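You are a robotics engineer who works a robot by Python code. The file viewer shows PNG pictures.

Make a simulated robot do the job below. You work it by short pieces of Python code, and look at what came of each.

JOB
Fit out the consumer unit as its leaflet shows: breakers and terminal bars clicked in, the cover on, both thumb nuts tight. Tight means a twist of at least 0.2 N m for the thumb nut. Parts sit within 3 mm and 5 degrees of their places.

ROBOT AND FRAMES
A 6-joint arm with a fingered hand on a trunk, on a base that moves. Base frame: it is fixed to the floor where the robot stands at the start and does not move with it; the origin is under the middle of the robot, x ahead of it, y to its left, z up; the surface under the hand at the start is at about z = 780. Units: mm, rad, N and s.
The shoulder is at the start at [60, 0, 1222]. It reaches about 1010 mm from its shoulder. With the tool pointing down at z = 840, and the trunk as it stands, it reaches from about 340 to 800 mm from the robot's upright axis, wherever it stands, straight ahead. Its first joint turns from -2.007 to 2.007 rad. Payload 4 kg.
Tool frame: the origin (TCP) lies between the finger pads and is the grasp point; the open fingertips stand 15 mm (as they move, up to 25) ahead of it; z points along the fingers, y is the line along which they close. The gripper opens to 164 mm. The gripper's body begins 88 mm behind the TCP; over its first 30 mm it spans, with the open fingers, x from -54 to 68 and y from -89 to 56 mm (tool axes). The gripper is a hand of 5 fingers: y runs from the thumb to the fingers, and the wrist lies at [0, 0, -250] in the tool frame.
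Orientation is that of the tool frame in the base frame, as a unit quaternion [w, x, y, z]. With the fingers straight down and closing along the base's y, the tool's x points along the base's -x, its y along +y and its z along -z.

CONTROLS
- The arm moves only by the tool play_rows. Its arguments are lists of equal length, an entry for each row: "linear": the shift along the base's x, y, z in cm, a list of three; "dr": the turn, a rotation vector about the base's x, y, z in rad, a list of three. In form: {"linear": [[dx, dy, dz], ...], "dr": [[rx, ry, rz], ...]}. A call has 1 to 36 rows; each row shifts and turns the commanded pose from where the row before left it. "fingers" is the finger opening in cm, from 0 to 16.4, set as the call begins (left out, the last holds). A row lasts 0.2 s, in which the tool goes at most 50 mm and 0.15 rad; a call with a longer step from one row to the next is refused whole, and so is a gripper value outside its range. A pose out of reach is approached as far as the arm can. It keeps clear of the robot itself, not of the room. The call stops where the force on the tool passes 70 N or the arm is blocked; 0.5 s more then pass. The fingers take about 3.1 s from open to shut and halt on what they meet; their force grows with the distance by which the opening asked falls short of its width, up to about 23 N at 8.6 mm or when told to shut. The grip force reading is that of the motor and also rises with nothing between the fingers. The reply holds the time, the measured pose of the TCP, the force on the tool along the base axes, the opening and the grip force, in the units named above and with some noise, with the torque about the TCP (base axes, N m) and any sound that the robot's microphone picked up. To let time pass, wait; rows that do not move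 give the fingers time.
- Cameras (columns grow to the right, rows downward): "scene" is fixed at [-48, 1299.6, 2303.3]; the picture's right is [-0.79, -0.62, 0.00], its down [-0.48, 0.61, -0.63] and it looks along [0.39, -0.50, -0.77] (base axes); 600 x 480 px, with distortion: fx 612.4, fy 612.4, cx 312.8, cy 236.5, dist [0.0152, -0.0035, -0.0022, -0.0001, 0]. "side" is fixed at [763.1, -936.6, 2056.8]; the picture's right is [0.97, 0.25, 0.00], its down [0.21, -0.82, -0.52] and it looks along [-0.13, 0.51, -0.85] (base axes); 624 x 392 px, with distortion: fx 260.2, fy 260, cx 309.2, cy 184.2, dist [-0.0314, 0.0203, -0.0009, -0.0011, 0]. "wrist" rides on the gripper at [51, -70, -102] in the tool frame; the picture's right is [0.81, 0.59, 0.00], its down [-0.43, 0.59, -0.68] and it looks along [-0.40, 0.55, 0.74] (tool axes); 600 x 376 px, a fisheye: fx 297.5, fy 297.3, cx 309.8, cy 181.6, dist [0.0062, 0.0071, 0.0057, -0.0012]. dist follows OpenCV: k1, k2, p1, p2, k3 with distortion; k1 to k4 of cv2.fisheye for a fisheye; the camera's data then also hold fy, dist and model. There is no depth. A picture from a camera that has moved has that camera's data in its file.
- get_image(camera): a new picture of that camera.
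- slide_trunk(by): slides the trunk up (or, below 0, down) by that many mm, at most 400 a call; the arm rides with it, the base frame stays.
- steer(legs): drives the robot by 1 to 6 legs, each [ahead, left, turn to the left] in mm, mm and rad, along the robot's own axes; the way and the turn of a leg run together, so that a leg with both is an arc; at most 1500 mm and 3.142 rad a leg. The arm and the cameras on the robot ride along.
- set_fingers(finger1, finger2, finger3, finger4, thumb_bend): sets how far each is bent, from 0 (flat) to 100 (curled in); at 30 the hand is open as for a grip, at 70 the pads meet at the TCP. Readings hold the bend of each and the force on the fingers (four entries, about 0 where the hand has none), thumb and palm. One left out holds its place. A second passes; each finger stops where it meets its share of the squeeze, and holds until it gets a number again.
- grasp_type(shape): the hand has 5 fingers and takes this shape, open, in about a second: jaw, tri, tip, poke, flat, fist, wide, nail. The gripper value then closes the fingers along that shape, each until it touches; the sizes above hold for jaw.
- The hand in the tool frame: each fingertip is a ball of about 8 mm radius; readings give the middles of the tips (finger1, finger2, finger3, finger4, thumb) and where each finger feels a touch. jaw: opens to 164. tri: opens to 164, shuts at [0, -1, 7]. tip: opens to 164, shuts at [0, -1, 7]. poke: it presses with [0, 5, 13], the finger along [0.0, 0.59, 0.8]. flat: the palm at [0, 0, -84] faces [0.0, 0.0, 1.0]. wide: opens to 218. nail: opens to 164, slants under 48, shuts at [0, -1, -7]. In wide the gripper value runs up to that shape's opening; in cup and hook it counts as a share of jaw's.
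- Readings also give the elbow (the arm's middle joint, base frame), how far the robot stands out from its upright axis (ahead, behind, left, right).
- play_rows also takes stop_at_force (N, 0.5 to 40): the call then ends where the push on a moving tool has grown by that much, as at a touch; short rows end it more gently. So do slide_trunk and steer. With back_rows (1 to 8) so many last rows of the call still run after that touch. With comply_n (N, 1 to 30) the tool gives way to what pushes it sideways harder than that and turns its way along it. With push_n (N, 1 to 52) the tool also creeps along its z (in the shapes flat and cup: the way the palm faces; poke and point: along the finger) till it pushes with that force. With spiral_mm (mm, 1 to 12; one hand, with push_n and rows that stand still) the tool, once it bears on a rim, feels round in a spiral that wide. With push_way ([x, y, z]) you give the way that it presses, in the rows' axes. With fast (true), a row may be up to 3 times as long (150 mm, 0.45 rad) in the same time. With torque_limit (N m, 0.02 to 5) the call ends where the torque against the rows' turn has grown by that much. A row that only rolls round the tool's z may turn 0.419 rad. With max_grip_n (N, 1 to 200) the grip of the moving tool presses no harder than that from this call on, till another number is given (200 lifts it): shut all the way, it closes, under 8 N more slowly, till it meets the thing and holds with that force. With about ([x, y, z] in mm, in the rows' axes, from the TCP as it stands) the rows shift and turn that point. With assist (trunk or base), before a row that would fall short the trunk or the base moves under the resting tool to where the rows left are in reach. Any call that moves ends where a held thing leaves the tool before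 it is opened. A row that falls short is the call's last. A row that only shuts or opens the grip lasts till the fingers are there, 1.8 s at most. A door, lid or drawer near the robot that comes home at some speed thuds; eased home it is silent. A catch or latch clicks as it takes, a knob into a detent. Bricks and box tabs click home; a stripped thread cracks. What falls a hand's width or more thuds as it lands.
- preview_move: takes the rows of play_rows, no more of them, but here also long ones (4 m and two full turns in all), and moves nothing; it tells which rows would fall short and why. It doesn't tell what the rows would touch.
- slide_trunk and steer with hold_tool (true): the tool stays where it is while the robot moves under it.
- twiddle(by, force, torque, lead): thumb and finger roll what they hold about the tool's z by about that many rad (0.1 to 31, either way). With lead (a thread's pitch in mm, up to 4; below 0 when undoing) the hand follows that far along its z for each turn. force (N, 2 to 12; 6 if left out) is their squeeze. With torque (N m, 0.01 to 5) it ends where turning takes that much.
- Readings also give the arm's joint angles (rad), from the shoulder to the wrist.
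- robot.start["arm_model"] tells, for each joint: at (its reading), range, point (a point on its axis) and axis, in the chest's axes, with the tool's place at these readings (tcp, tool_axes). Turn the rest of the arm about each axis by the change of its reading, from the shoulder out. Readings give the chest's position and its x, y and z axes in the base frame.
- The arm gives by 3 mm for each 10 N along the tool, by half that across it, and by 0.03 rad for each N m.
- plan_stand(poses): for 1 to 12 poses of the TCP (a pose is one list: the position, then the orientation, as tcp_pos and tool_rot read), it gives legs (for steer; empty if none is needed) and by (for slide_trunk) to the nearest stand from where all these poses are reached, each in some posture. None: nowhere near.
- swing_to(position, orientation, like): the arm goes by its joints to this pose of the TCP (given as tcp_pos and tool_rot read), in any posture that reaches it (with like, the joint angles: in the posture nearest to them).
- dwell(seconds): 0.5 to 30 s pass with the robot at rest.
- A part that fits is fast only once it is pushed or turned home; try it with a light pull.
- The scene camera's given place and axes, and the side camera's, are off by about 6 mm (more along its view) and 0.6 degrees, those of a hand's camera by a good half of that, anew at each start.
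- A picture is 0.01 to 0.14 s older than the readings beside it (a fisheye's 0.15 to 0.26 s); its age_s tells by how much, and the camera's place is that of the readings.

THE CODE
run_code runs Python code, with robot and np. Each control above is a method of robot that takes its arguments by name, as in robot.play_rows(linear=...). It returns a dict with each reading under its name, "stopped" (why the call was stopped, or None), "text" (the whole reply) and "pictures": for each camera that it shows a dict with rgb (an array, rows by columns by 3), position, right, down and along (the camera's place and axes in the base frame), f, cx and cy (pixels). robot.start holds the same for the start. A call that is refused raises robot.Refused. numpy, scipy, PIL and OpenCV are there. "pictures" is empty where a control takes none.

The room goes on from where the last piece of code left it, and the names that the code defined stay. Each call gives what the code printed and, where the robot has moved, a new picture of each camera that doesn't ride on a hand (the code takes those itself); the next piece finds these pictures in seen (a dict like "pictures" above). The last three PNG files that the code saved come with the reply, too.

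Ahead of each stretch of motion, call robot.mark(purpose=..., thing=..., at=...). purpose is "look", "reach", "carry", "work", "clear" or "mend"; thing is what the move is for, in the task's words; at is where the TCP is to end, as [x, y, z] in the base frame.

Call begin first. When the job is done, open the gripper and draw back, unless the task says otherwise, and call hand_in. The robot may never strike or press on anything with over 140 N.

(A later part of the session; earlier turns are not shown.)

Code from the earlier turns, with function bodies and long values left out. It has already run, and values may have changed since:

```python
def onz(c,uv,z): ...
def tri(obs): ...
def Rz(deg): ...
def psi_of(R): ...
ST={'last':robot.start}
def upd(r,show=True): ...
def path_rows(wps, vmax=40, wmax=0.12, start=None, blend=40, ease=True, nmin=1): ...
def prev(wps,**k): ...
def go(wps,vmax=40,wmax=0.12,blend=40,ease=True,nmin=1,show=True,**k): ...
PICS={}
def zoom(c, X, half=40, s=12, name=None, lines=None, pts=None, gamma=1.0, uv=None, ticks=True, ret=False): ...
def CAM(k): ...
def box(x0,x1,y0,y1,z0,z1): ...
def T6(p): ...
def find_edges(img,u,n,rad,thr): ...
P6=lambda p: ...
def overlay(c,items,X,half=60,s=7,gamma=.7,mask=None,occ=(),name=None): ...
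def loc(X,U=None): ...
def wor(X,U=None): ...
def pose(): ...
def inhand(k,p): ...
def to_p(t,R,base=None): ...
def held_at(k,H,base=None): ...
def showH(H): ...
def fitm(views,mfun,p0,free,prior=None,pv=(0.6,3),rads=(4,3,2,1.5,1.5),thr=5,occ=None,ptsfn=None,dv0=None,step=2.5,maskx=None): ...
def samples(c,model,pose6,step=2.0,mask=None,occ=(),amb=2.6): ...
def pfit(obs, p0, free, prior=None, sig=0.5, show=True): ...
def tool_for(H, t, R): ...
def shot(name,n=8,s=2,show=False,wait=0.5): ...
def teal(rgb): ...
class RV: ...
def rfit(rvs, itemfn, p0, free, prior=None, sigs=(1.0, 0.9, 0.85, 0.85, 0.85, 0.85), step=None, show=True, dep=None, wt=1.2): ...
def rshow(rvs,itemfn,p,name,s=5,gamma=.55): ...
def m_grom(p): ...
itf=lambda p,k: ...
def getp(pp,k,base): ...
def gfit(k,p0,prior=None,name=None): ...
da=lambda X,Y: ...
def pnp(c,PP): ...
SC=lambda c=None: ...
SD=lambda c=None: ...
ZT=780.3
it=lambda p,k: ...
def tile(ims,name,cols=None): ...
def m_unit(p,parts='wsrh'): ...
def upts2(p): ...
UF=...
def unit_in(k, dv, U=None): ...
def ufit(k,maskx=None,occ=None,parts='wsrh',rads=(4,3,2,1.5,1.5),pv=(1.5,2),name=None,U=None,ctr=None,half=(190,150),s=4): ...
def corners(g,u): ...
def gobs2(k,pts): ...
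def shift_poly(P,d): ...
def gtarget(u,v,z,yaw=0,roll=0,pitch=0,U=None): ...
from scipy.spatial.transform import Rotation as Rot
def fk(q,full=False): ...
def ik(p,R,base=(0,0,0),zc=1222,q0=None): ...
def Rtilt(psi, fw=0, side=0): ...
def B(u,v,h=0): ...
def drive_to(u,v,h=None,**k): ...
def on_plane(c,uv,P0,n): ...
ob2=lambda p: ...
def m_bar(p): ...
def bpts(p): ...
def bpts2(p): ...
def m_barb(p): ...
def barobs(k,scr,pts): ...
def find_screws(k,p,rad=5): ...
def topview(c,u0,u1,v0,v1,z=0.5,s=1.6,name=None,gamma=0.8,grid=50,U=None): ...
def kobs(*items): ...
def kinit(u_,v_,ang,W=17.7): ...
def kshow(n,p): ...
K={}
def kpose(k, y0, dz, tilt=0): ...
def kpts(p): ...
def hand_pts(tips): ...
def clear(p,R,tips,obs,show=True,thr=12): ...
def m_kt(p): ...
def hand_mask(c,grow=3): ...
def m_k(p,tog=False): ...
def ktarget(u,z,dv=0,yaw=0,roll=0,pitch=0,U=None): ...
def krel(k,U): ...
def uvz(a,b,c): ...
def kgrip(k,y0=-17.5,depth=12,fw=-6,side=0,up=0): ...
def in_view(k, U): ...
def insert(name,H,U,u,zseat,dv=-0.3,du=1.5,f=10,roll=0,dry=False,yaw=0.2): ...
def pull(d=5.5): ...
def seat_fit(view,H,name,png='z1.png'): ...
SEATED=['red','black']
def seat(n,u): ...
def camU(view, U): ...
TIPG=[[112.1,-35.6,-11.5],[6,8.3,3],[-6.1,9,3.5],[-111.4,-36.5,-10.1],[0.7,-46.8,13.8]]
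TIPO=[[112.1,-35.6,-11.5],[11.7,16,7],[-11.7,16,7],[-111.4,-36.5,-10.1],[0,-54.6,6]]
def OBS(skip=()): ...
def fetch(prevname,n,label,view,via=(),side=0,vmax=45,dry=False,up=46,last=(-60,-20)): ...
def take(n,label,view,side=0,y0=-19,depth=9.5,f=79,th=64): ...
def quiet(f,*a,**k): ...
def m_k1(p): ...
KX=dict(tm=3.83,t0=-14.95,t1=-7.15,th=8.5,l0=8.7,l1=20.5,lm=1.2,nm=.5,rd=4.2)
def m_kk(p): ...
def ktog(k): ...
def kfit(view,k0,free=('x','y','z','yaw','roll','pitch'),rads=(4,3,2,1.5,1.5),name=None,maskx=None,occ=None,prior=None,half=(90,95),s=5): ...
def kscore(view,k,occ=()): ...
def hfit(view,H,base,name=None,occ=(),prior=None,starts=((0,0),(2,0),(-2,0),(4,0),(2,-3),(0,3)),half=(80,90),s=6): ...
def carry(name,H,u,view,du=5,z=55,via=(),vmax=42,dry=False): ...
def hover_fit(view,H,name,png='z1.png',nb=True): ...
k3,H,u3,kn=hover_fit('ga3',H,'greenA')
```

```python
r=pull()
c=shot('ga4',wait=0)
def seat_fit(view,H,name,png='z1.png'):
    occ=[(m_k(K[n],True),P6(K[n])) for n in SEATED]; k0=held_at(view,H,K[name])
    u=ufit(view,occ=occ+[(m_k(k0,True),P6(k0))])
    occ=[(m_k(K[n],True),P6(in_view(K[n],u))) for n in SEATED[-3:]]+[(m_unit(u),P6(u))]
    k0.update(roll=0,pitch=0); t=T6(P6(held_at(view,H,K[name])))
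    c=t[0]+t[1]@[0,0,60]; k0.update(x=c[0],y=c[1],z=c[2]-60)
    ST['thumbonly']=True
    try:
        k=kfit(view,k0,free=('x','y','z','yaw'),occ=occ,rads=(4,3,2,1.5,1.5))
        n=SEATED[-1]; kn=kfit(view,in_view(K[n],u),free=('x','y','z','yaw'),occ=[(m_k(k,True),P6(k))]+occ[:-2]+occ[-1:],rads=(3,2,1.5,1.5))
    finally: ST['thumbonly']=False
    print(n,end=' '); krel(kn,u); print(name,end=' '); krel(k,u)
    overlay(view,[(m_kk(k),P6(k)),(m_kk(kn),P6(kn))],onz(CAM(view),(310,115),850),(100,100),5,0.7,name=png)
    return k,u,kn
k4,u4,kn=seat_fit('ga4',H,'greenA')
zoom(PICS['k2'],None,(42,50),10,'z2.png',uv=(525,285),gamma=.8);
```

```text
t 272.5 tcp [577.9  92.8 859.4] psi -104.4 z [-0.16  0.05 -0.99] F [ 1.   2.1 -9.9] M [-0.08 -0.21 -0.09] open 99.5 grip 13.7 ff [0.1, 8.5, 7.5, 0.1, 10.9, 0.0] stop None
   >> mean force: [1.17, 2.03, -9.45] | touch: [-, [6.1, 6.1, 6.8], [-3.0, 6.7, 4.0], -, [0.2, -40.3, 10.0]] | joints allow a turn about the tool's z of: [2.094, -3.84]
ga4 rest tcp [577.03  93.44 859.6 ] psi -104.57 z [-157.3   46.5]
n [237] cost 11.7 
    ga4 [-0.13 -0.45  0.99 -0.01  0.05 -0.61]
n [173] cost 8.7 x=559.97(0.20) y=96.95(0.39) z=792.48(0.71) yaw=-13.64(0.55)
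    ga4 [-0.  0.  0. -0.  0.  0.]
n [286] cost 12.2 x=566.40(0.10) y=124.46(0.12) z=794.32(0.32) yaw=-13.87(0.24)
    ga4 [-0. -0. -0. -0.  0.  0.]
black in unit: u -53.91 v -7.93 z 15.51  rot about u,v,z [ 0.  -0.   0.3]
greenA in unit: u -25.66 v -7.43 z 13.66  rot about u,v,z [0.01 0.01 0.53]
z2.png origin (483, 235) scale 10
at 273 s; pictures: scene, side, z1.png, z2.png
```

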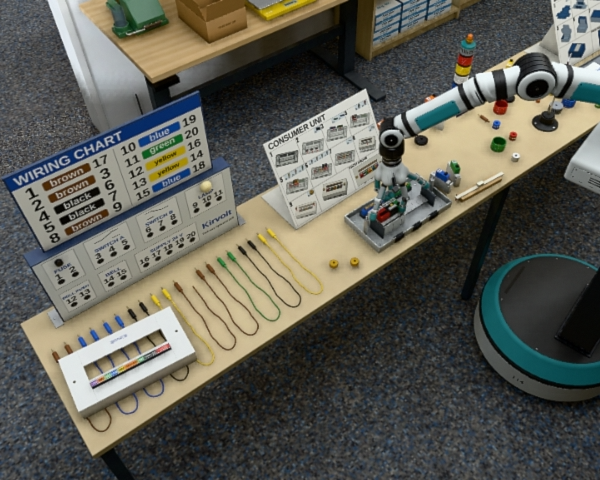

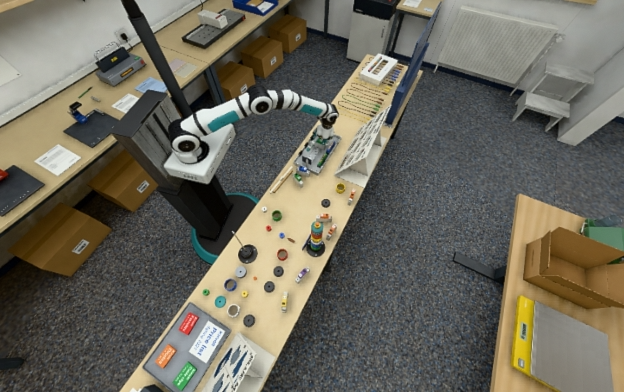

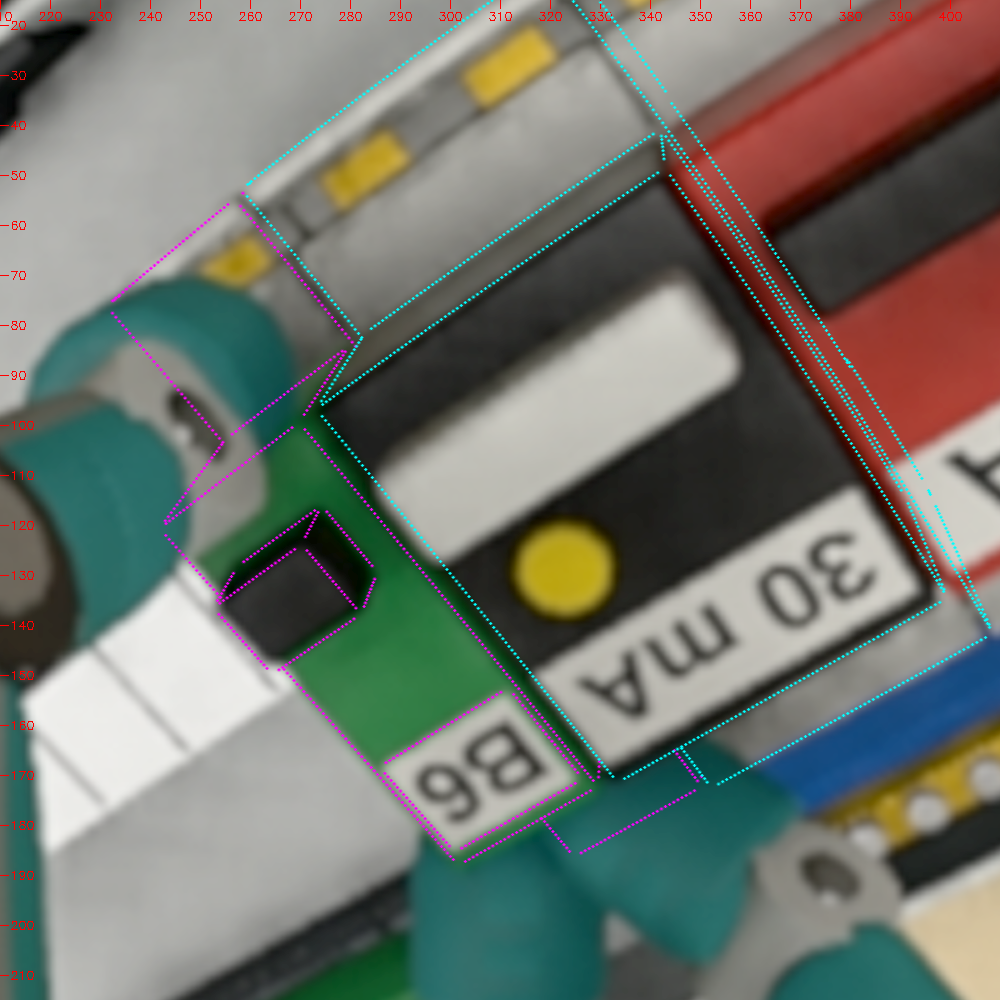

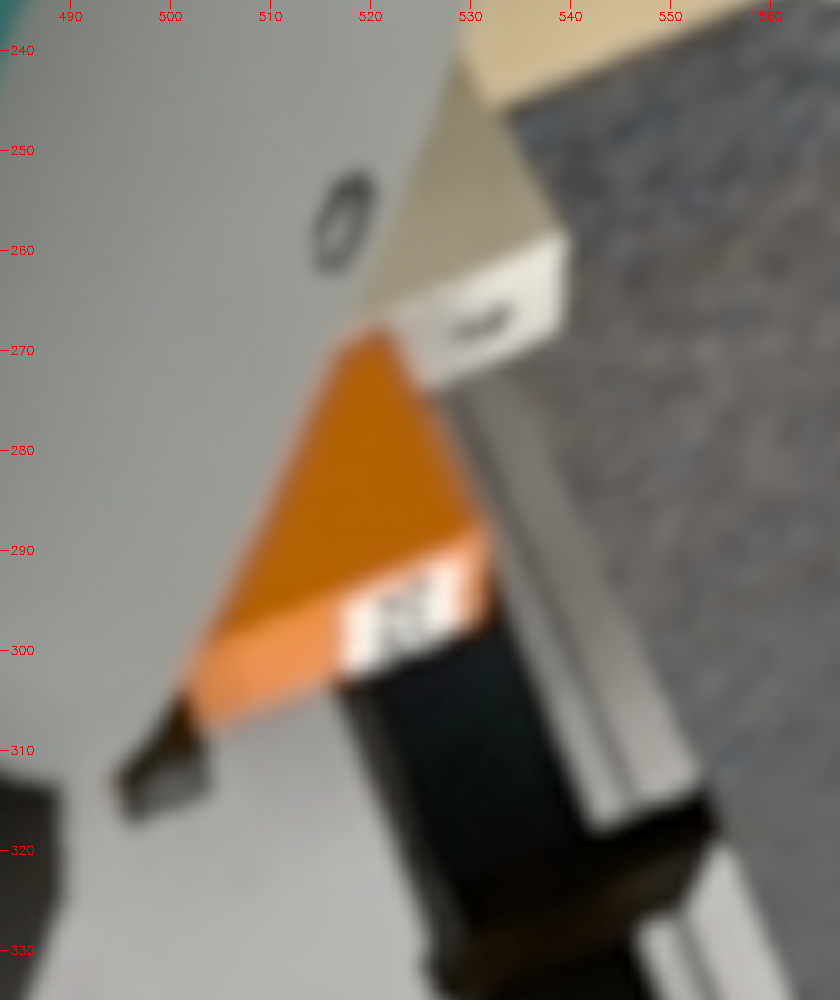

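```python
seat('greenA',-27); SEATED.append('greenA')
K['orange1']=pfit(kobs(('k2',dict(bsp=(539.8,258),bsm=(539,268),bnp=(521.5,267),btp=(532,287),btm=(531.7,297.5)))),K['orange1'],['x','y','yaw']); kshow('orange1',K['orange1'])
def rot_via(pts,psi0,psi1,fw0=-9,fw1=-6,s0=0,s1=0,z=135):
    # waypoints (u,v,f) with the heading interpolated
    return [(wor([a,b,z],UF),Rtilt(psi0+f*(psi1-psi0),fw0+f*(fw1-fw0),s0+f*(s1-s0))) for a,b,f in pts]
ps1=K['orange2']['yaw']-90; print(ps1)
via=rot_via([(20,20,0.1),(140,70,0.38),(270,140,0.68)],-104.5,ps1)
w=fetch('green breaker','orange2','orange breaker','o1',via=via,dry=True,last=(-35,-25))
print([ (loc(p,UF).round(0).tolist(), None if R is None else round(psi_of(R))) for p,R in w])
```

```text
pfit x=816.73(0.82) y=-212.49(0.22) yaw=81.32(1.24) res [0.1, 0.2, 0.1, -0.1, 0.5, -0.4, -0.1, 1.3, -0.6, -1.1]
orange1 u 210.9 v 317.4 ang 185.5
-257.25125599708423
26 rows: every row is in reach
fingertips at the last pose, as now bent (base frame): [[739.0, -483.0, 908.0], [673.0, -390.0, 888.0], [670.0, -378.0, 888.0], [689.0, -265.0, 907.0], [726.0, -371.0, 885.0]]
[([-27.0, 10.0, 128.0], None), ([20.0, 20.0, 135.0], -120), ([140.0, 70.0, 135.0], -163), ([270.0, 140.0, 135.0], 152), ([373.0, 201.0, 128.0], 103), ([408.0, 226.0, 111.0], 103)]
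at 273 s; pictures: scene, side
```

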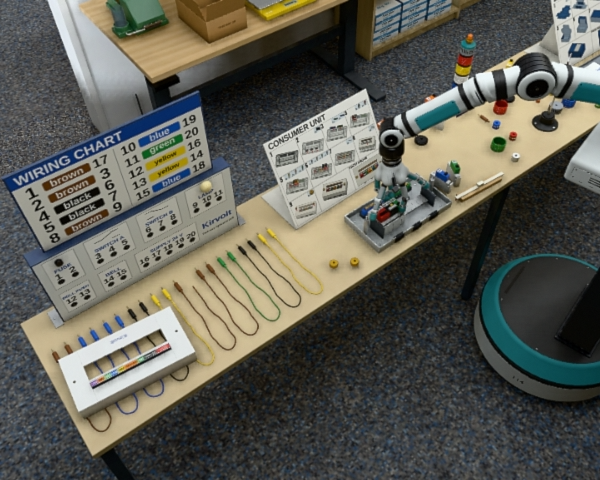

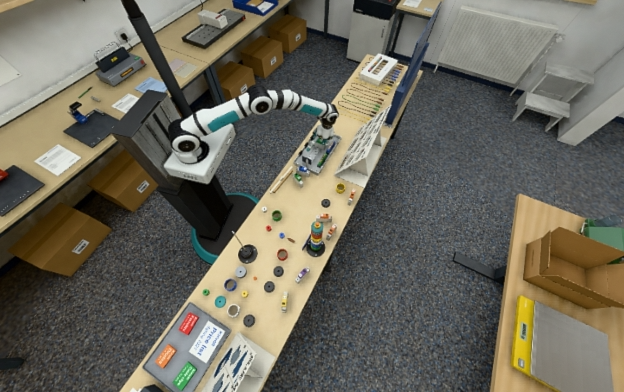

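```python
_hp=hand_pts
def hand_pts(tips):
    a=_hp(tips)
    ex=[(5,0,0,z,r) for z,r in((-135,56),(-170,50),(-210,48),(-250,55),(-300,55))]+[(6,51,-70,-112,22),(6,35,-48,-125,22)]
    return np.r_[a,np.array(ex,float)]
NM=['f1','f2','f3','f4','th','body','cam','held']
def dists(p,R,hp,obs):
    X=hp[:,1:4]@R.T+p; out={}
    for nm,(bs,p6) in obs.items():
        t,Q=T6(p6); Y=(X-t)@Q
        d=np.min([np.linalg.norm(np.maximum(np.maximum(b[0]-Y,Y-b[1]),0),axis=1) for b in bs],0)-hp[:,4]
        for i in np.unique(hp[:,0]).astype(int): out[(nm,NM[i])]=d[hp[:,0]==i].min()
    return out
def clear(p,R,tips,obs,show=True,thr=12):
    res=[(a,b,round(float(v),1)) for (a,b),v in dists(p,R,hand_pts(tips),obs).items() if v<thr]
    if show: print('clear:',res)
    return res
_OBS=OBS
def OBS(skip=()):
    o=_OBS(skip); t=wor([0,152,0],UF); Rl=T6(P6(UF))[1]@Rot.from_rotvec([-np.arctan2(148,268),0,0]).as_matrix()
    o['leaflet']=([box(-306,115,0,4,0,308)],P6(to_p(t,Rl)))
    return o
def path_clear(wps,tips,obs,held=None,thr=10,start=None,**k):
    lin,dr=path_rows(wps,start=start,**k); p,R=start or pose(); hp=hand_pts(tips); best={}
    if held is not None:
        H_,pts_=held; hp=np.r_[hp,[(7,*(H_[0]+H_[1]@np.array(q,float)),0) for q in pts_]]
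    for i,(l,d) in enumerate(zip(lin,dr)):
        for f in(0.5,0.5):
            p=p+np.array(l)*10*f; R=Rot.from_rotvec(np.array(d)*f).as_matrix()@R
            for k_,v in dists(p,R,hp,obs).items():
                if v<best.get(k_,(1e9,))[0]: best[k_]=(v,i)
    print('path:',[(a,b,round(float(v),1),i) for (a,b),(v,i) in best.items() if v<thr],'of',len(lin))
path_clear(w,TIPO,OBS(['greenA']),thr=25,vmax=45,blend=25)
```

```text
path: [('black', 'f2', 2.6, 0), ('black', 'f3', 15.8, 0), ('black', 'th', 12.3, 0), ('unit', 'f1', 18.9, 0), ('misc', 'f1', 24.3, 25)] of 26
at 273 s; pictures: none, as the robot has not moved
```

```python
fetch('green breaker','orange2','orange breaker','o1',via=via,last=(-35,-25))
print(ST['last']['joint angles'])
```

```text
26 rows: every row is in reach
fingertips at the last pose, as now bent (base frame): [[739.0, -483.0, 908.0], [673.0, -390.0, 888.0], [670.0, -378.0, 888.0], [689.0, -265.0, 907.0], [726.0, -371.0, 885.0]]
t 273.7 tcp [578.1  93.1 863. ] psi -104.4 z [-0.16  0.05 -0.98] F [-1.2 -0.2 -0.1] M [0.01 0.03 0.02] open 99.6 grip 0.1 ff [0.0, 0.0, 0.0, 0.1, 0.0, 0.1] stop None
   >> mean force: [0.39, 0.31, -2.24]
[[112.1, -35.6, -11.5], [12.3, 16.8, 6.1], [-11.5, 15.8, 6.3], [-111.4, -36.5, -10.1], [-0.4, -56.5, 5.5]]
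t 279.5 tcp [ 680.6 -382.5  889.4] psi 102.9 z [ 0.1   0.02 -0.99] F [ 0.7 -0.2 -0.5] M [-0.04  0.02  0.01] open 99.5 grip 0.1 ff [0.0, 0.0, 0.1, 0.0, 0.1, 0.1] stop None
   >> joints allow a turn about the tool's z of: [0.175, -5.76]
t 280.0 tcp [ 680.6 -382.4  889.4] psi 102.9 z [ 0.1   0.02 -0.99] F [-0.6  0.3 -0.2] M [0.   0.   0.01] open 99.5 grip 0.1 ff [0.0, 0.0, 0.0, 0.0, 0.0, 0.1] stop None
   >> mean force: [0.24, 0.2, -0.75]
o1 rest tcp [ 680.03 -381.1   890.25] psi 102.96 z [103.5  22.8]
[1.0, 64.0, 64.0, 5.0, 47.0] [[112.1, -35.6, -11.5], [12.3, 16.8, 6.1], [-11.5, 15.8, 6.3], [-111.4, -36.5, -10.1], [0.4, -55.8, 6.3]]
n [237] cost 8.4 x=697.95(0.21) y=-372.96(0.19) z=780.43(0.56) yaw=-167.46(0.39)
    o1 [ 0. -0.  0. -0. -0. -0.]
orange2 u 395.6 v 241.6 ang 296.7
[0.075, 0.888, 0.0, 1.518, 0.052, 0.628, 2.798]
at 280 s; pictures: scene, side, o1.png, z1.png
```

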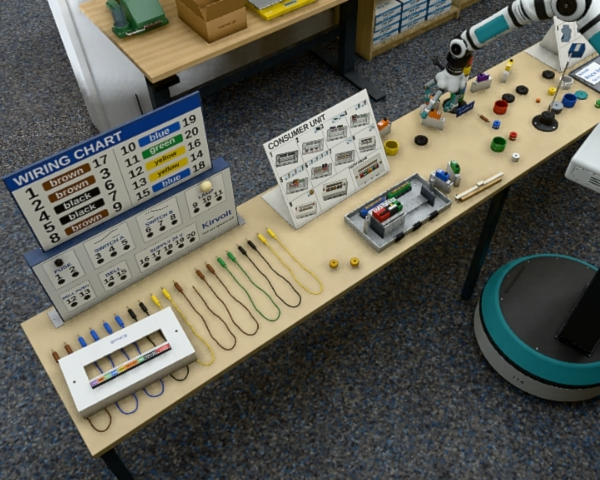

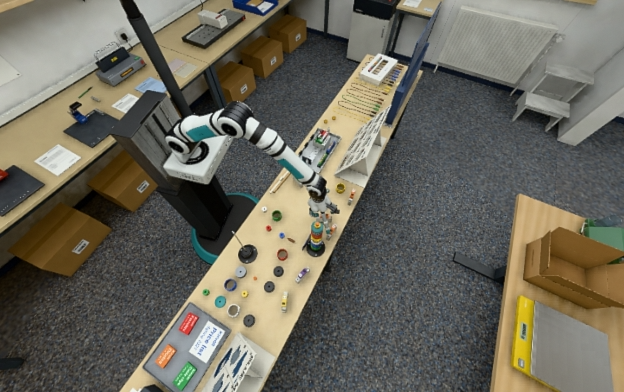

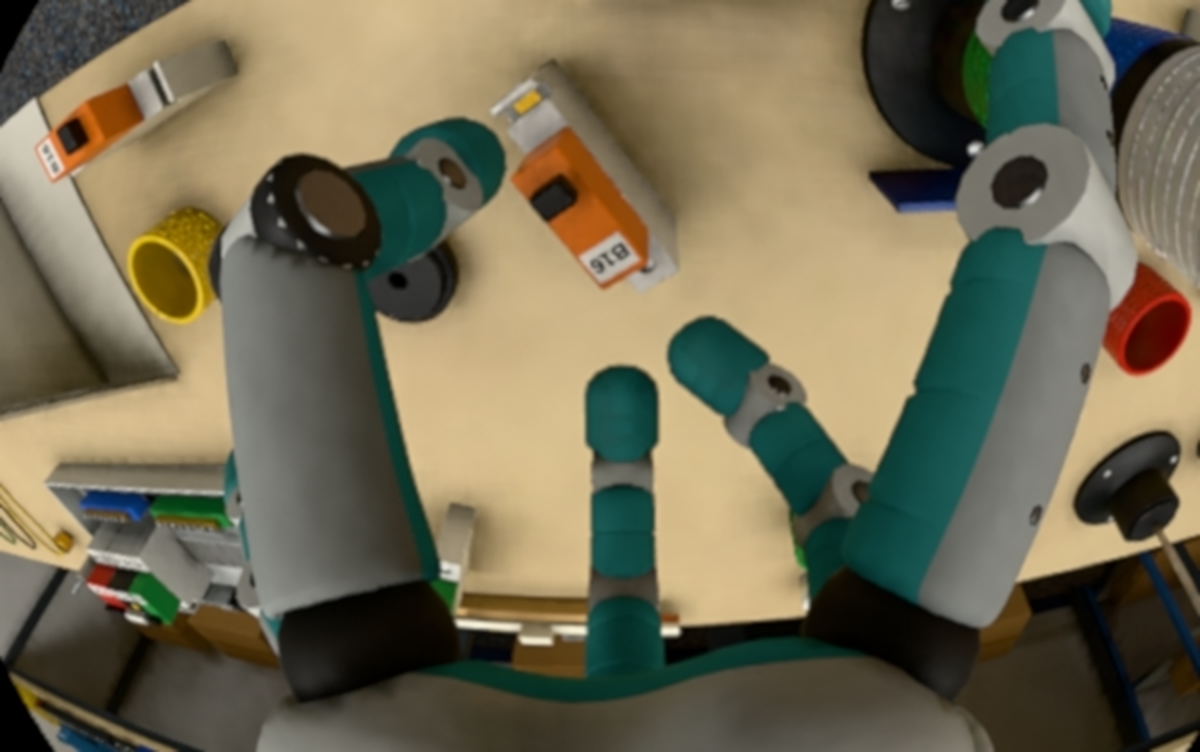

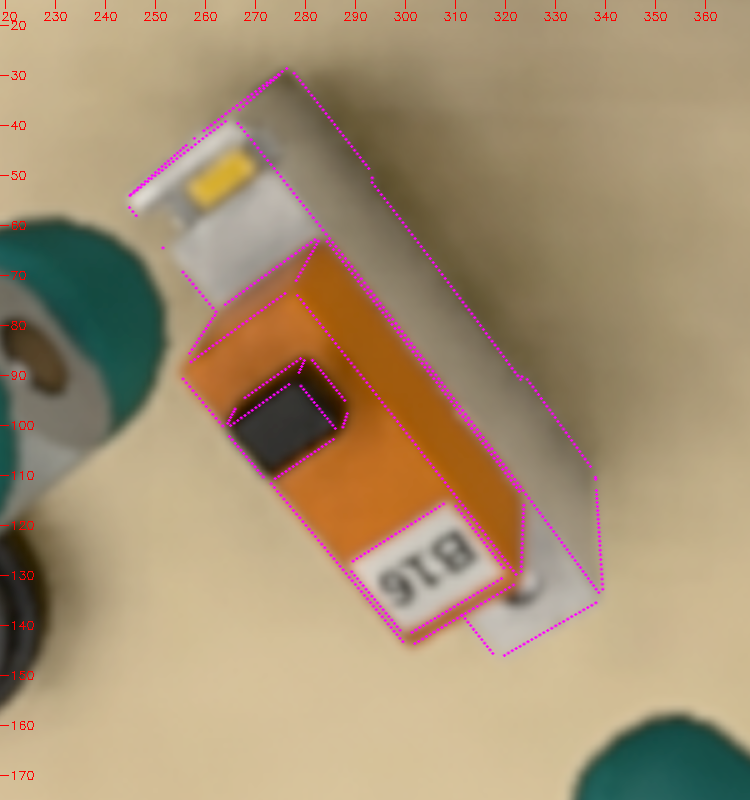

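```python
def take(n,label,view,side=0,y0=-19,depth=10,f=79,th=63,fw=-6):
    p,R=kgrip(K[n],y0,depth,fw,side); a=clear(p,R,TIPO,OBS([n]),thr=14)
    if a and min(x[2] for x in a)<5: return
    robot.mark(purpose='reach',thing=label,at=p.round().tolist())
    r=go([(p+[0,0,22],R),(p,R)],vmax=15,blend=10)
    if np.linalg.norm(r['wrist_force'])>4 or max(r['finger forces'])>3: print('contact!'); return
    r=upd(robot.set_fingers(finger2=f,finger3=f,thumb_bend=th)); print(r['bend'],r['fingertips'])
    c=shot(view,show=False,wait=0)
    kb,H=hfit(view,inhand(view,K[n]),K[n],name='z1.png',s=5,starts=((0,0),(2,0),(4,0),(2,-2),(4,-3),(-2,0)))
    return H
H=take('orange2','orange breaker','o2')
```

```text
clear: []
t 281.3 tcp [ 677.9 -377.9  844.4] psi 102.5 z [ 0.1   0.02 -0.99] F [ 0.1  1.  -0.4] M [ 0.04 -0.03  0.04] open 99.5 grip 0.0 ff [0.0, 0.1, 0.1, 0.1, 0.0, 0.0] stop None
   >> joints allow a turn about the tool's z of: [0.175, -5.76]
t 282.5 tcp [ 679.8 -378.3  846.2] psi 102.4 z [ 0.11  0.02 -0.99] F [0.8 0.3 2.4] M [ 0.05 -0.24  0.  ] open 99.5 grip 12.6 ff [0.0, 7.0, 6.1, 0.0, 11.2, 0.0] stop None
   >> mean force: [0.32, -0.11, 1.29] | touch: [-, [6.3, 5.4, 7.0], [-5.4, 5.2, 4.6], -, [-0.2, -41.5, 10.3]]
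[1.0, 70.0, 70.0, 5.0, 58.0] [[112.1, -35.6, -11.5], [8.0, 10.4, 2.6], [-6.1, 9.2, 3.1], [-111.4, -36.5, -10.1], [-0.1, -46.5, 12.1]]
o2 rest tcp [ 678.76 -377.72  845.98] psi 102.44 z [110.8  22.2]
scores [109.6, 109.4, 108.9, 108.7, 107.2, 64.5]
n [244] cost 12.1 x=693.31(0.50) y=-373.87(0.28) z=782.25(0.65) yaw=-167.09(0.38) roll=-0.42(0.32) pitch=-2.94(0.41)
in hand t [-0.77 -7.74 65.02] rot(deg) [90.5  -0.6  -9.43]
at 283 s; pictures: scene, side, z1.png
```

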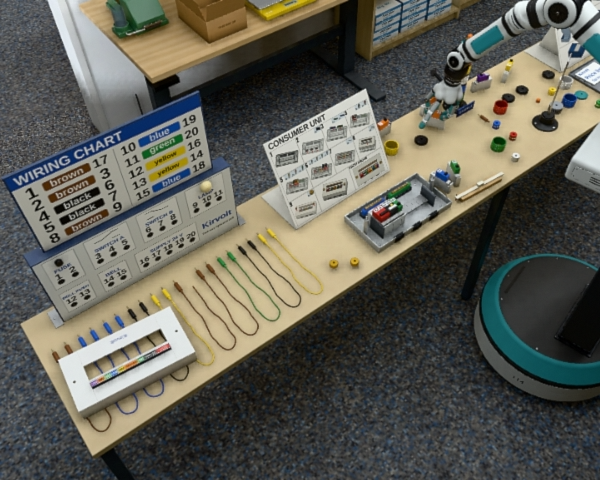

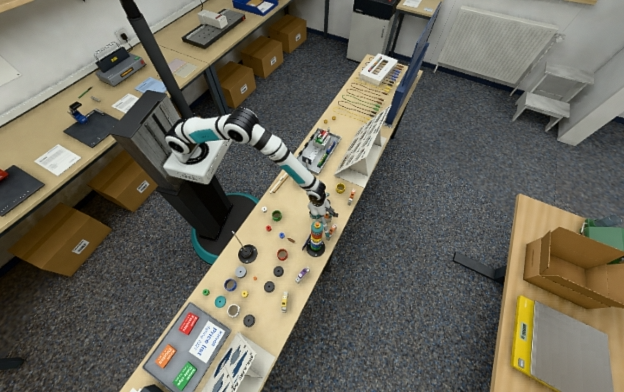

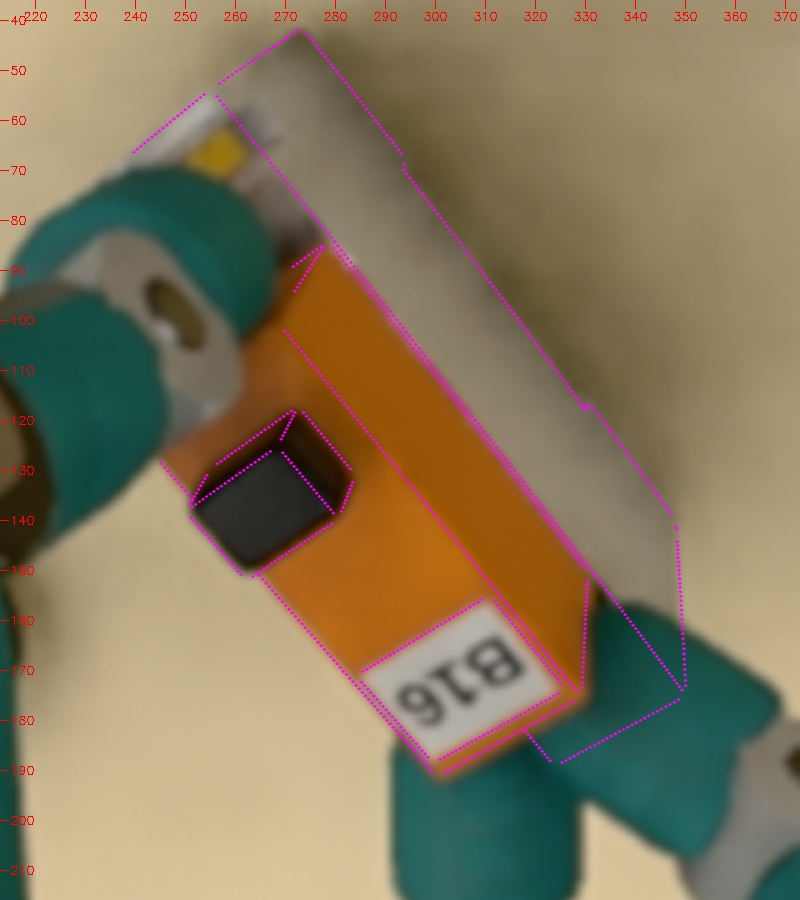

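```python
KP=[(x,y,z) for x in(-40.6,-20,0,20,40.6) for y in(-8.85,8.85) for z in(0,20,43)]
def carry(name,H,u,view,n,du=5,z=55,via=(),vmax=42,dry=False,psi0=None,lift=None):
    # via: (u,v,fraction of the turn)
    p0,R_=pose(); l0=loc(p0,UF)
    pa,Ra=tool_for(H,*ktarget(u+du,z)); la=loc(pa,UF); zc=102+la[2]-z
    psi0=psi_of(R_) if psi0 is None else psi0; psi1=psi_of(Ra)
    wps=[(wor([l0[0],l0[1],lift or zc-10],UF),None)]+[(wor([a,b,zc],UF),Rz((f-1)*(psi1-psi0))@Ra) for a,b,f in via]
    wps+=[(wor([min(la[0]+55,l0[0]-20) if la[0]<30 else la[0]+16,la[1],zc],UF),Ra),(wor([la[0]+(8 if la[0]<30 else 3),la[1],la[2]+22],UF),Ra),(pa,Ra)]
    r=prev(wps,vmax=vmax,blend=25,wmax=.135); path_clear(wps,TIPG,OBS([n]),held=(H,KP),thr=12,vmax=vmax,blend=25,wmax=.135)
    if dry or 'every row is in reach' not in r['text']: return wps
    robot.mark(purpose='carry',thing=name,at=tool_for(H,*ktarget(u,14.2))[0].round().tolist())
    r=go(wps,vmax=vmax,blend=25,wmax=.135)
    c=shot(view,show=False); r=ST['last']; print(r['bend'],r['fingertips'])
w=carry('orange breaker',H,-9,'o3','orange2',via=[(330,170,0.2),(200,80,0.6)],psi0=-257.6,lift=130,dry=True)
```

```text
25 rows: every row is in reach
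fingertips at the last pose, as now bent (base frame): [[567.0, 188.0, 912.0], [582.0, 75.0, 890.0], [578.0, 62.0, 891.0], [510.0, -28.0, 910.0], [526.0, 83.0, 890.0]]
path: [('greenA', 'held', 5.2, 24)] of 25
at 283 s; pictures: scene, side
```

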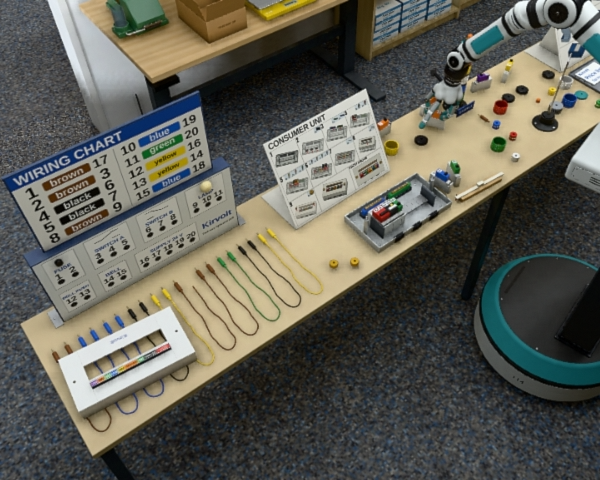

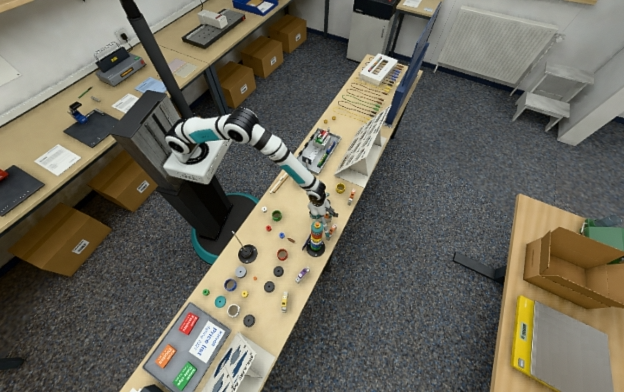

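```python
carry('orange breaker',H,-9,'o3','orange2',via=[(330,170,0.2),(200,80,0.6)],psi0=-257.6,lift=130)
k3,H,u3,kn=hover_fit('o3',H,'orange2')
```

```text
25 rows: every row is in reach
fingertips at the last pose, as now bent (base frame): [[567.0, 188.0, 912.0], [582.0, 75.0, 890.0], [578.0, 62.0, 891.0], [510.0, -28.0, 910.0], [526.0, 83.0, 890.0]]
path: [('greenA', 'held', 5.2, 24)] of 25
t 287.9 tcp [571.2  69.8 893.2] psi -104.8 z [-0.15  0.04 -0.99] F [-0.8  0.1 -1.3] M [ 0.03 -0.05  0.  ] open 99.5 grip 13.0 ff [0.0, 8.2, 7.0, 0.0, 11.3, 0.1] stop None
   >> touch: [-, [6.3, 6.4, 6.5], [-4.8, 6.0, 4.0], -, [0.5, -40.5, 9.6]] | joints allow a turn about the tool's z of: [2.094, -3.665]
t 288.4 tcp [571.3  69.9 893.5] psi -105.0 z [-0.15  0.04 -0.99] F [ 0.3  0.  -1.6] M [-0.01 -0.04 -0.01] open 99.5 grip 13.2 ff [0.0, 8.2, 6.9, 0.0, 11.2, 0.0] stop None
   >> mean force: [0.17, 0.39, -1.1] | touch: [-, [6.1, 5.9, 7.2], [-5.3, 6.0, 4.3], -, [0.4, -40.6, 9.4]]
o3 rest tcp [571.24  69.28 893.67] psi -104.87 z [-148.9   43.1]
[1.0, 70.0, 70.0, 5.0, 58.0] [[112.1, -35.6, -11.5], [8.0, 10.4, 2.6], [-6.6, 9.1, 4.2], [-111.4, -36.5, -10.1], [0.3, -46.4, 12.7]]
scores [133.5, 133.4, 132.3, 131.1, 125.7, 94.6]
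n [260] cost 14.1 x=555.26(0.43) y=71.90(0.26) z=830.10(0.72) yaw=-14.04(0.34) roll=-1.61(0.24) pitch=-1.80(0.42)
in hand t [-1.8  -6.07 65.3 ] rot(deg) [ 90.88  -1.94 -10.71]
n [202] cost 9.6 
    o3 [ 0.56  0.72  1.41 -0.02  0.01 -0.71]
n [198] cost 8.8 x=559.28(0.19) y=98.16(0.25) z=794.13(0.86) yaw=-14.13(0.54)
    o3 [-0. -0. -0. -0.  0.  0.]
greenA in unit: u -27.98 v -7.98 z 15.73  rot about u,v,z [ 0.   -0.    0.04]
orange2 in unit: u -1.52 v -5.47 z 51.69  rot about u,v,z [ 1.82 -1.59  0.1 ]
at 288 s; pictures: scene, side, z1.png
```

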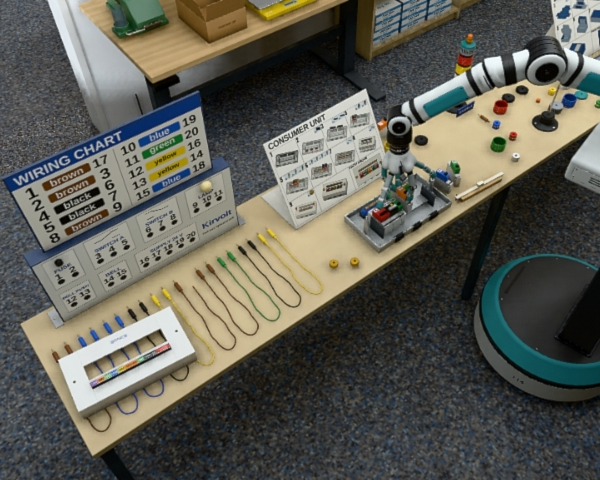

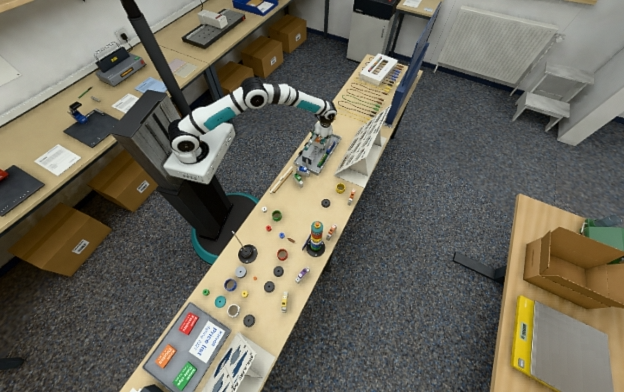

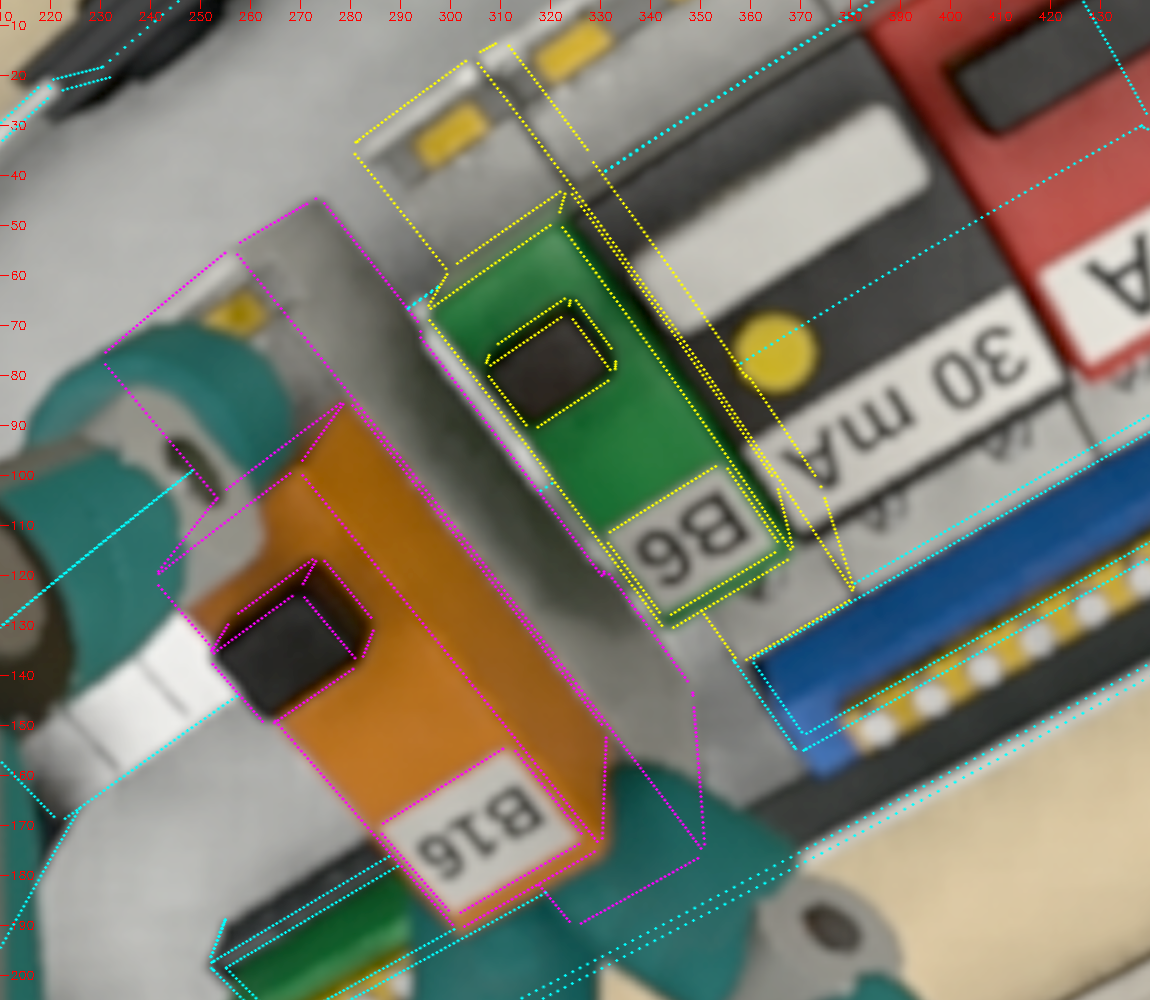

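```python
r=insert('orange breaker',H,u3,-9.3,15.3,dv=-0.4)
if 'snap' in r['text']:
    r=pull(); c=shot('o4',wait=0); k4,u4,kn=seat_fit('o4',H,'orange2')
```

```text
move [ -6.02  -0.35 -30.92] turn [2.   1.36 0.1 ]
t 289.7 tcp [572.6  76.2 864.5] psi -104.5 z [-0.17  0.08 -0.98] F [-0.3 -0.2 -1.2] M [ 0.    0.   -0.02] open 99.5 grip 13.7 ff [0.1, 8.2, 7.3, 0.1, 11.3, 0.1] stop None
   >> touch: [-, [5.3, 6.0, 7.1], [-5.4, 5.4, 4.0], -, [0.1, -41.3, 9.4]] | joints allow a turn about the tool's z of: [2.094, -3.665]
t 291.4 tcp [573.6  75.9 855.1] psi -104.5 z [-0.17  0.08 -0.98] F [ 1.2 -2.5  0.9] M [-0.04  0.    0.06] open 99.5 grip 14.4 ff [0.1, 9.3, 8.9, 0.0, 11.0, 0.0] stop stopped in row 6: the force on the tool changed by as much as was asked; the commanded pose now lies on the row's line, as far along as the tool got
   >> touch: [-, [5.7, 6.3, 6.8], [-5.4, 6.5, 3.9], -, [0.2, -41.9, 8.1]] | joints allow a turn about the tool's z of: [2.094, -3.665] | heard: snap | stopped in row 6: the force on the tool changed by as much as was asked; the commanded pose now lies on the row's line, as far along as the tool got
t 292.2 tcp [571.8  75.6 857.4] psi -104.4 z [-0.17  0.08 -0.98] F [ 1.  -1.6 -8.1] M [-0.07 -0.19  0.04] open 99.2 grip 13.8 ff [0.0, 8.7, 8.6, 0.0, 10.4, 0.1] stop None
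   >> mean force: [1.66, -1.76, -7.96] | touch: [-, [5.5, 7.1, 7.0], [-4.7, 7.6, 3.7], -, [0.2, -39.9, 9.5]] | joints allow a turn about the tool's z of: [2.094, -3.665]
o4 rest tcp [571.8   74.95 856.53] psi -104.54 z [-169.6   79.9]
n [219] cost 11.4 
    o4 [ 0.17  0.78  1.63 -0.25 -0.23 -0.69]
n [185] cost 11.1 x=555.02(0.18) y=79.97(0.39) z=793.71(0.80) yaw=-14.70(0.48)
    o4 [-0. -0. -0. -0.  0.  0.]
n [269] cost 15.1 x=559.42(0.14) y=97.17(0.21) z=793.78(0.57) yaw=-13.30(0.39)
    o4 [ 0. -0. -0. -0.  0.  0.]
greenA in unit: u -27.07 v -8.02 z 15.59  rot about u,v,z [ 0.   -0.    0.87]
orange2 in unit: u -9.31 v -8.08 z 15.51  rot about u,v,z [ 0.01  0.03 -0.53]
at 292 s; pictures: scene, side, z1.png
```

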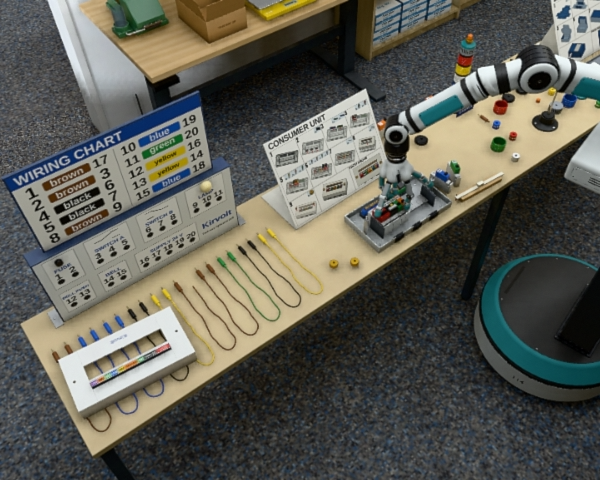

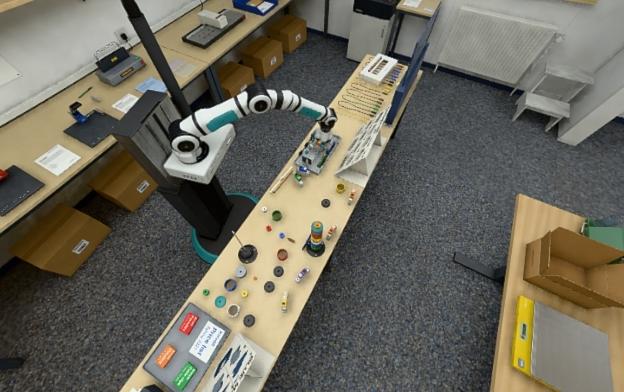

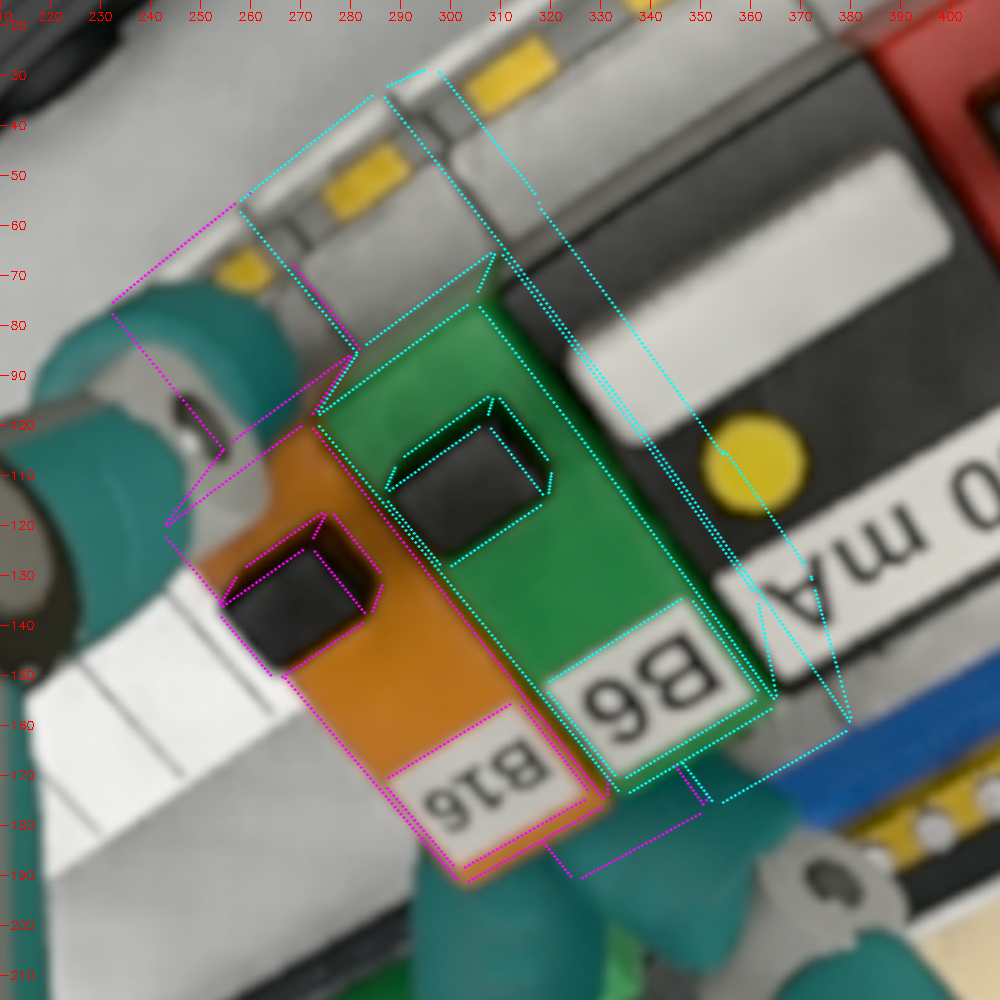

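```python
seat('orange2',-9); SEATED.append('orange2')
X,e=tri([(CAM('k1'),(547.5,207.5)),(CAM('k2'),(568.5,234)),(SC(seen['scene']),(365.5,89))]); print('top corner',loc(X,UF),e)
print('bottom',loc(onz(CAM('k1'),(556.5,55),ZT+2),UF),loc(onz(CAM('k2'),(580,76),ZT+2),UF),loc(onz(CAM('o1'),(88.5,186.5),ZT+2),UF),loc(onz(CAM('o1'),(19,50),ZT+2),UF))
for n in('orange1','orange3'):
    for side in(0,5):
        for fw in(-6,-3):
            p,R=kgrip(K[n],-19,10,fw,side); print(n,side,fw,clear(p,R,TIPO,OBS([n]),False,40),clear(p+[0,0,50],R,TIPO,OBS([n]),False,40))
```

```text
top corner [157.33 316.97  96.28] [array([ 3.5, 57.8]), array([ 6.1, 73.4]), array([ 6.8, 33.1])]
bottom [100.89 163.71   2.49] [113.96 165.4    2.49] [109.59 163.55   2.49] [105.79 349.69   2.49]
orange1 0 -6 [('leaflet', 'f2', 37.9), ('leaflet', 'body', 7.4)] [('leaflet', 'f2', 23.5), ('leaflet', 'body', 8.8)]
orange1 0 -3 [('leaflet', 'body', 18.8)] [('leaflet', 'f2', 27.9), ('leaflet', 'body', 15.8)]
orange1 5 -6 [('leaflet', 'body', 11.8)] [('leaflet', 'f2', 25.7), ('leaflet', 'body', 11.7)]
orange1 5 -3 [('leaflet', 'body', 22.4)] [('leaflet', 'f2', 29.7), ('leaflet', 'body', 18.3)]
orange3 0 -6 [('misc', 'th', 17.3), ('misc', 'cam', 22.8)] [('misc', 'th', 17.3), ('misc', 'cam', 22.8)]
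orange3 0 -3 [('misc', 'th', 14.8), ('misc', 'cam', 16.3)] [('misc', 'th', 14.8), ('misc', 'cam', 16.3)]
orange3 5 -6 [('misc', 'th', 18.4), ('misc', 'cam', 21.8)] [('misc', 'th', 18.4), ('misc', 'cam', 21.8)]
orange3 5 -3 [('misc', 'th', 16.0), ('misc', 'cam', 15.2)] [('misc', 'th', 16.0), ('misc', 'cam', 15.2)]
at 292 s; pictures: none, as the robot has not moved
```

```python
ps1=K['orange3']['yaw']-90; print(ps1)
via=rot_via([(40,20,0.1),(200,90,0.5),(330,200,0.85)],-104.5,ps1,-10,-6,0,5)
w=fetch('orange breaker','orange3','orange breaker','p1',via=via,dry=True,last=(-30,-35),side=5)
path_clear(w,TIPO,OBS(['orange2']),thr=30,vmax=45,blend=25)
```

```text
-21.402238911156445
17 rows: every row is in reach
fingertips at the last pose, as now bent (base frame): [[647.0, -411.0, 920.0], [761.0, -408.0, 892.0], [773.0, -413.0, 891.0], [853.0, -494.0, 899.0], [745.0, -463.0, 887.0]]
path: [('red', 'f1', 14.2, 0), ('black', 'f2', 11.7, 0), ('black', 'th', 25.2, 0), ('greenA', 'f2', 2.0, 0), ('greenA', 'f3', 16.4, 0), ('greenA', 'th', 12.2, 0), ('orange3', 'f2', 29.3, 16), ('orange3', 'f3', 27.4, 16), ('unit', 'f1', 26.1, 0), ('misc', 'th', 18.4, 16), ('misc', 'cam', 21.8, 16)] of 17
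at 292 s; pictures: scene, side
```

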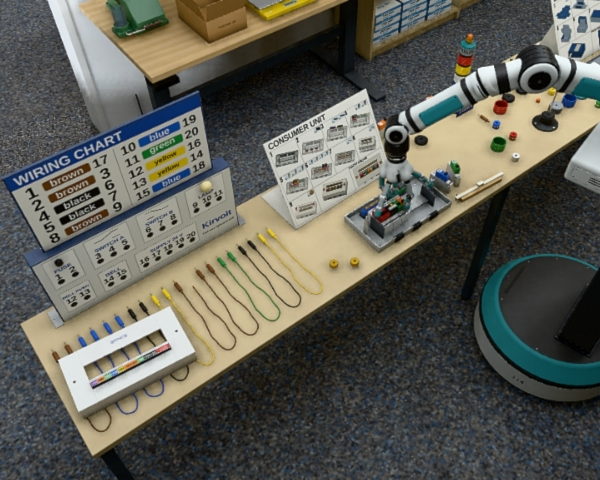

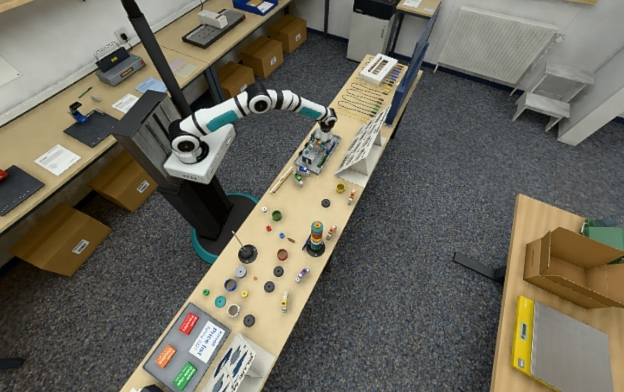

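```python
fetch('orange breaker','orange3','orange breaker','p1',via=via,last=(-30,-35),side=5)
print(ST['last']['joint angles'])
```

```text
17 rows: every row is in reach
fingertips at the last pose, as now bent (base frame): [[647.0, -411.0, 920.0], [761.0, -408.0, 892.0], [773.0, -413.0, 891.0], [853.0, -494.0, 899.0], [745.0, -463.0, 887.0]]
t 293.5 tcp [571.5  77.7 860.1] psi -104.5 z [-0.18  0.08 -0.98] F [-0.2 -1.6 -0.5] M [-0.01  0.01  0.04] open 99.5 grip 0.1 ff [0.0, 0.0, 0.0, 0.0, 0.1, 0.1] stop None
   >> mean force: [0.45, -0.34, -1.78]
[[112.1, -35.6, -11.5], [12.3, 16.8, 6.2], [-11.7, 16.4, 7.5], [-111.4, -36.5, -10.1], [-0.8, -56.3, 7.0]]
t 298.1 tcp [ 761.5 -422.3  891.1] psi -21.4 z [-0.12 -0.06 -0.99] F [ 0.5 -0.2  0.6] M [0.01 0.03 0.01] open 99.5 grip 0.0 ff [0.0, 0.1, 0.0, 0.0, 0.1, 0.0] stop None
   >> joints allow a turn about the tool's z of: [4.189, -1.745]
t 298.6 tcp [ 761.2 -420.1  890.7] psi -21.4 z [-0.12 -0.06 -0.99] F [-0.5  0.7  0.4] M [0.03 0.02 0.  ] open 99.5 grip 0.2 ff [0.0, 0.1, 0.1, 0.0, 0.0, 0.0] stop None
   >> mean force: [0.06, 0.13, 0.08]
p1 rest tcp [ 763.02 -421.22  889.31] psi -21.49 z [-120.5  -60.7]
[1.0, 64.0, 64.0, 5.0, 47.0] [[112.1, -35.6, -11.5], [12.0, 15.6, 5.7], [-11.7, 16.4, 7.5], [-111.4, -36.5, -10.1], [0.7, -54.0, 6.7]]
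n [204] cost 8.4 x=756.11(0.23) y=-438.08(0.14) z=780.54(0.56) yaw=71.78(0.45)
    p1 [-0. -0.  0. -0.  0. -0.]
orange3 u 444.5 v 314.0 ang 176.0
[0.086, 1.332, 0.0, 0.656, -0.073, 1.269, -1.253]
at 299 s; pictures: scene, side, p1.png, z1.png
```

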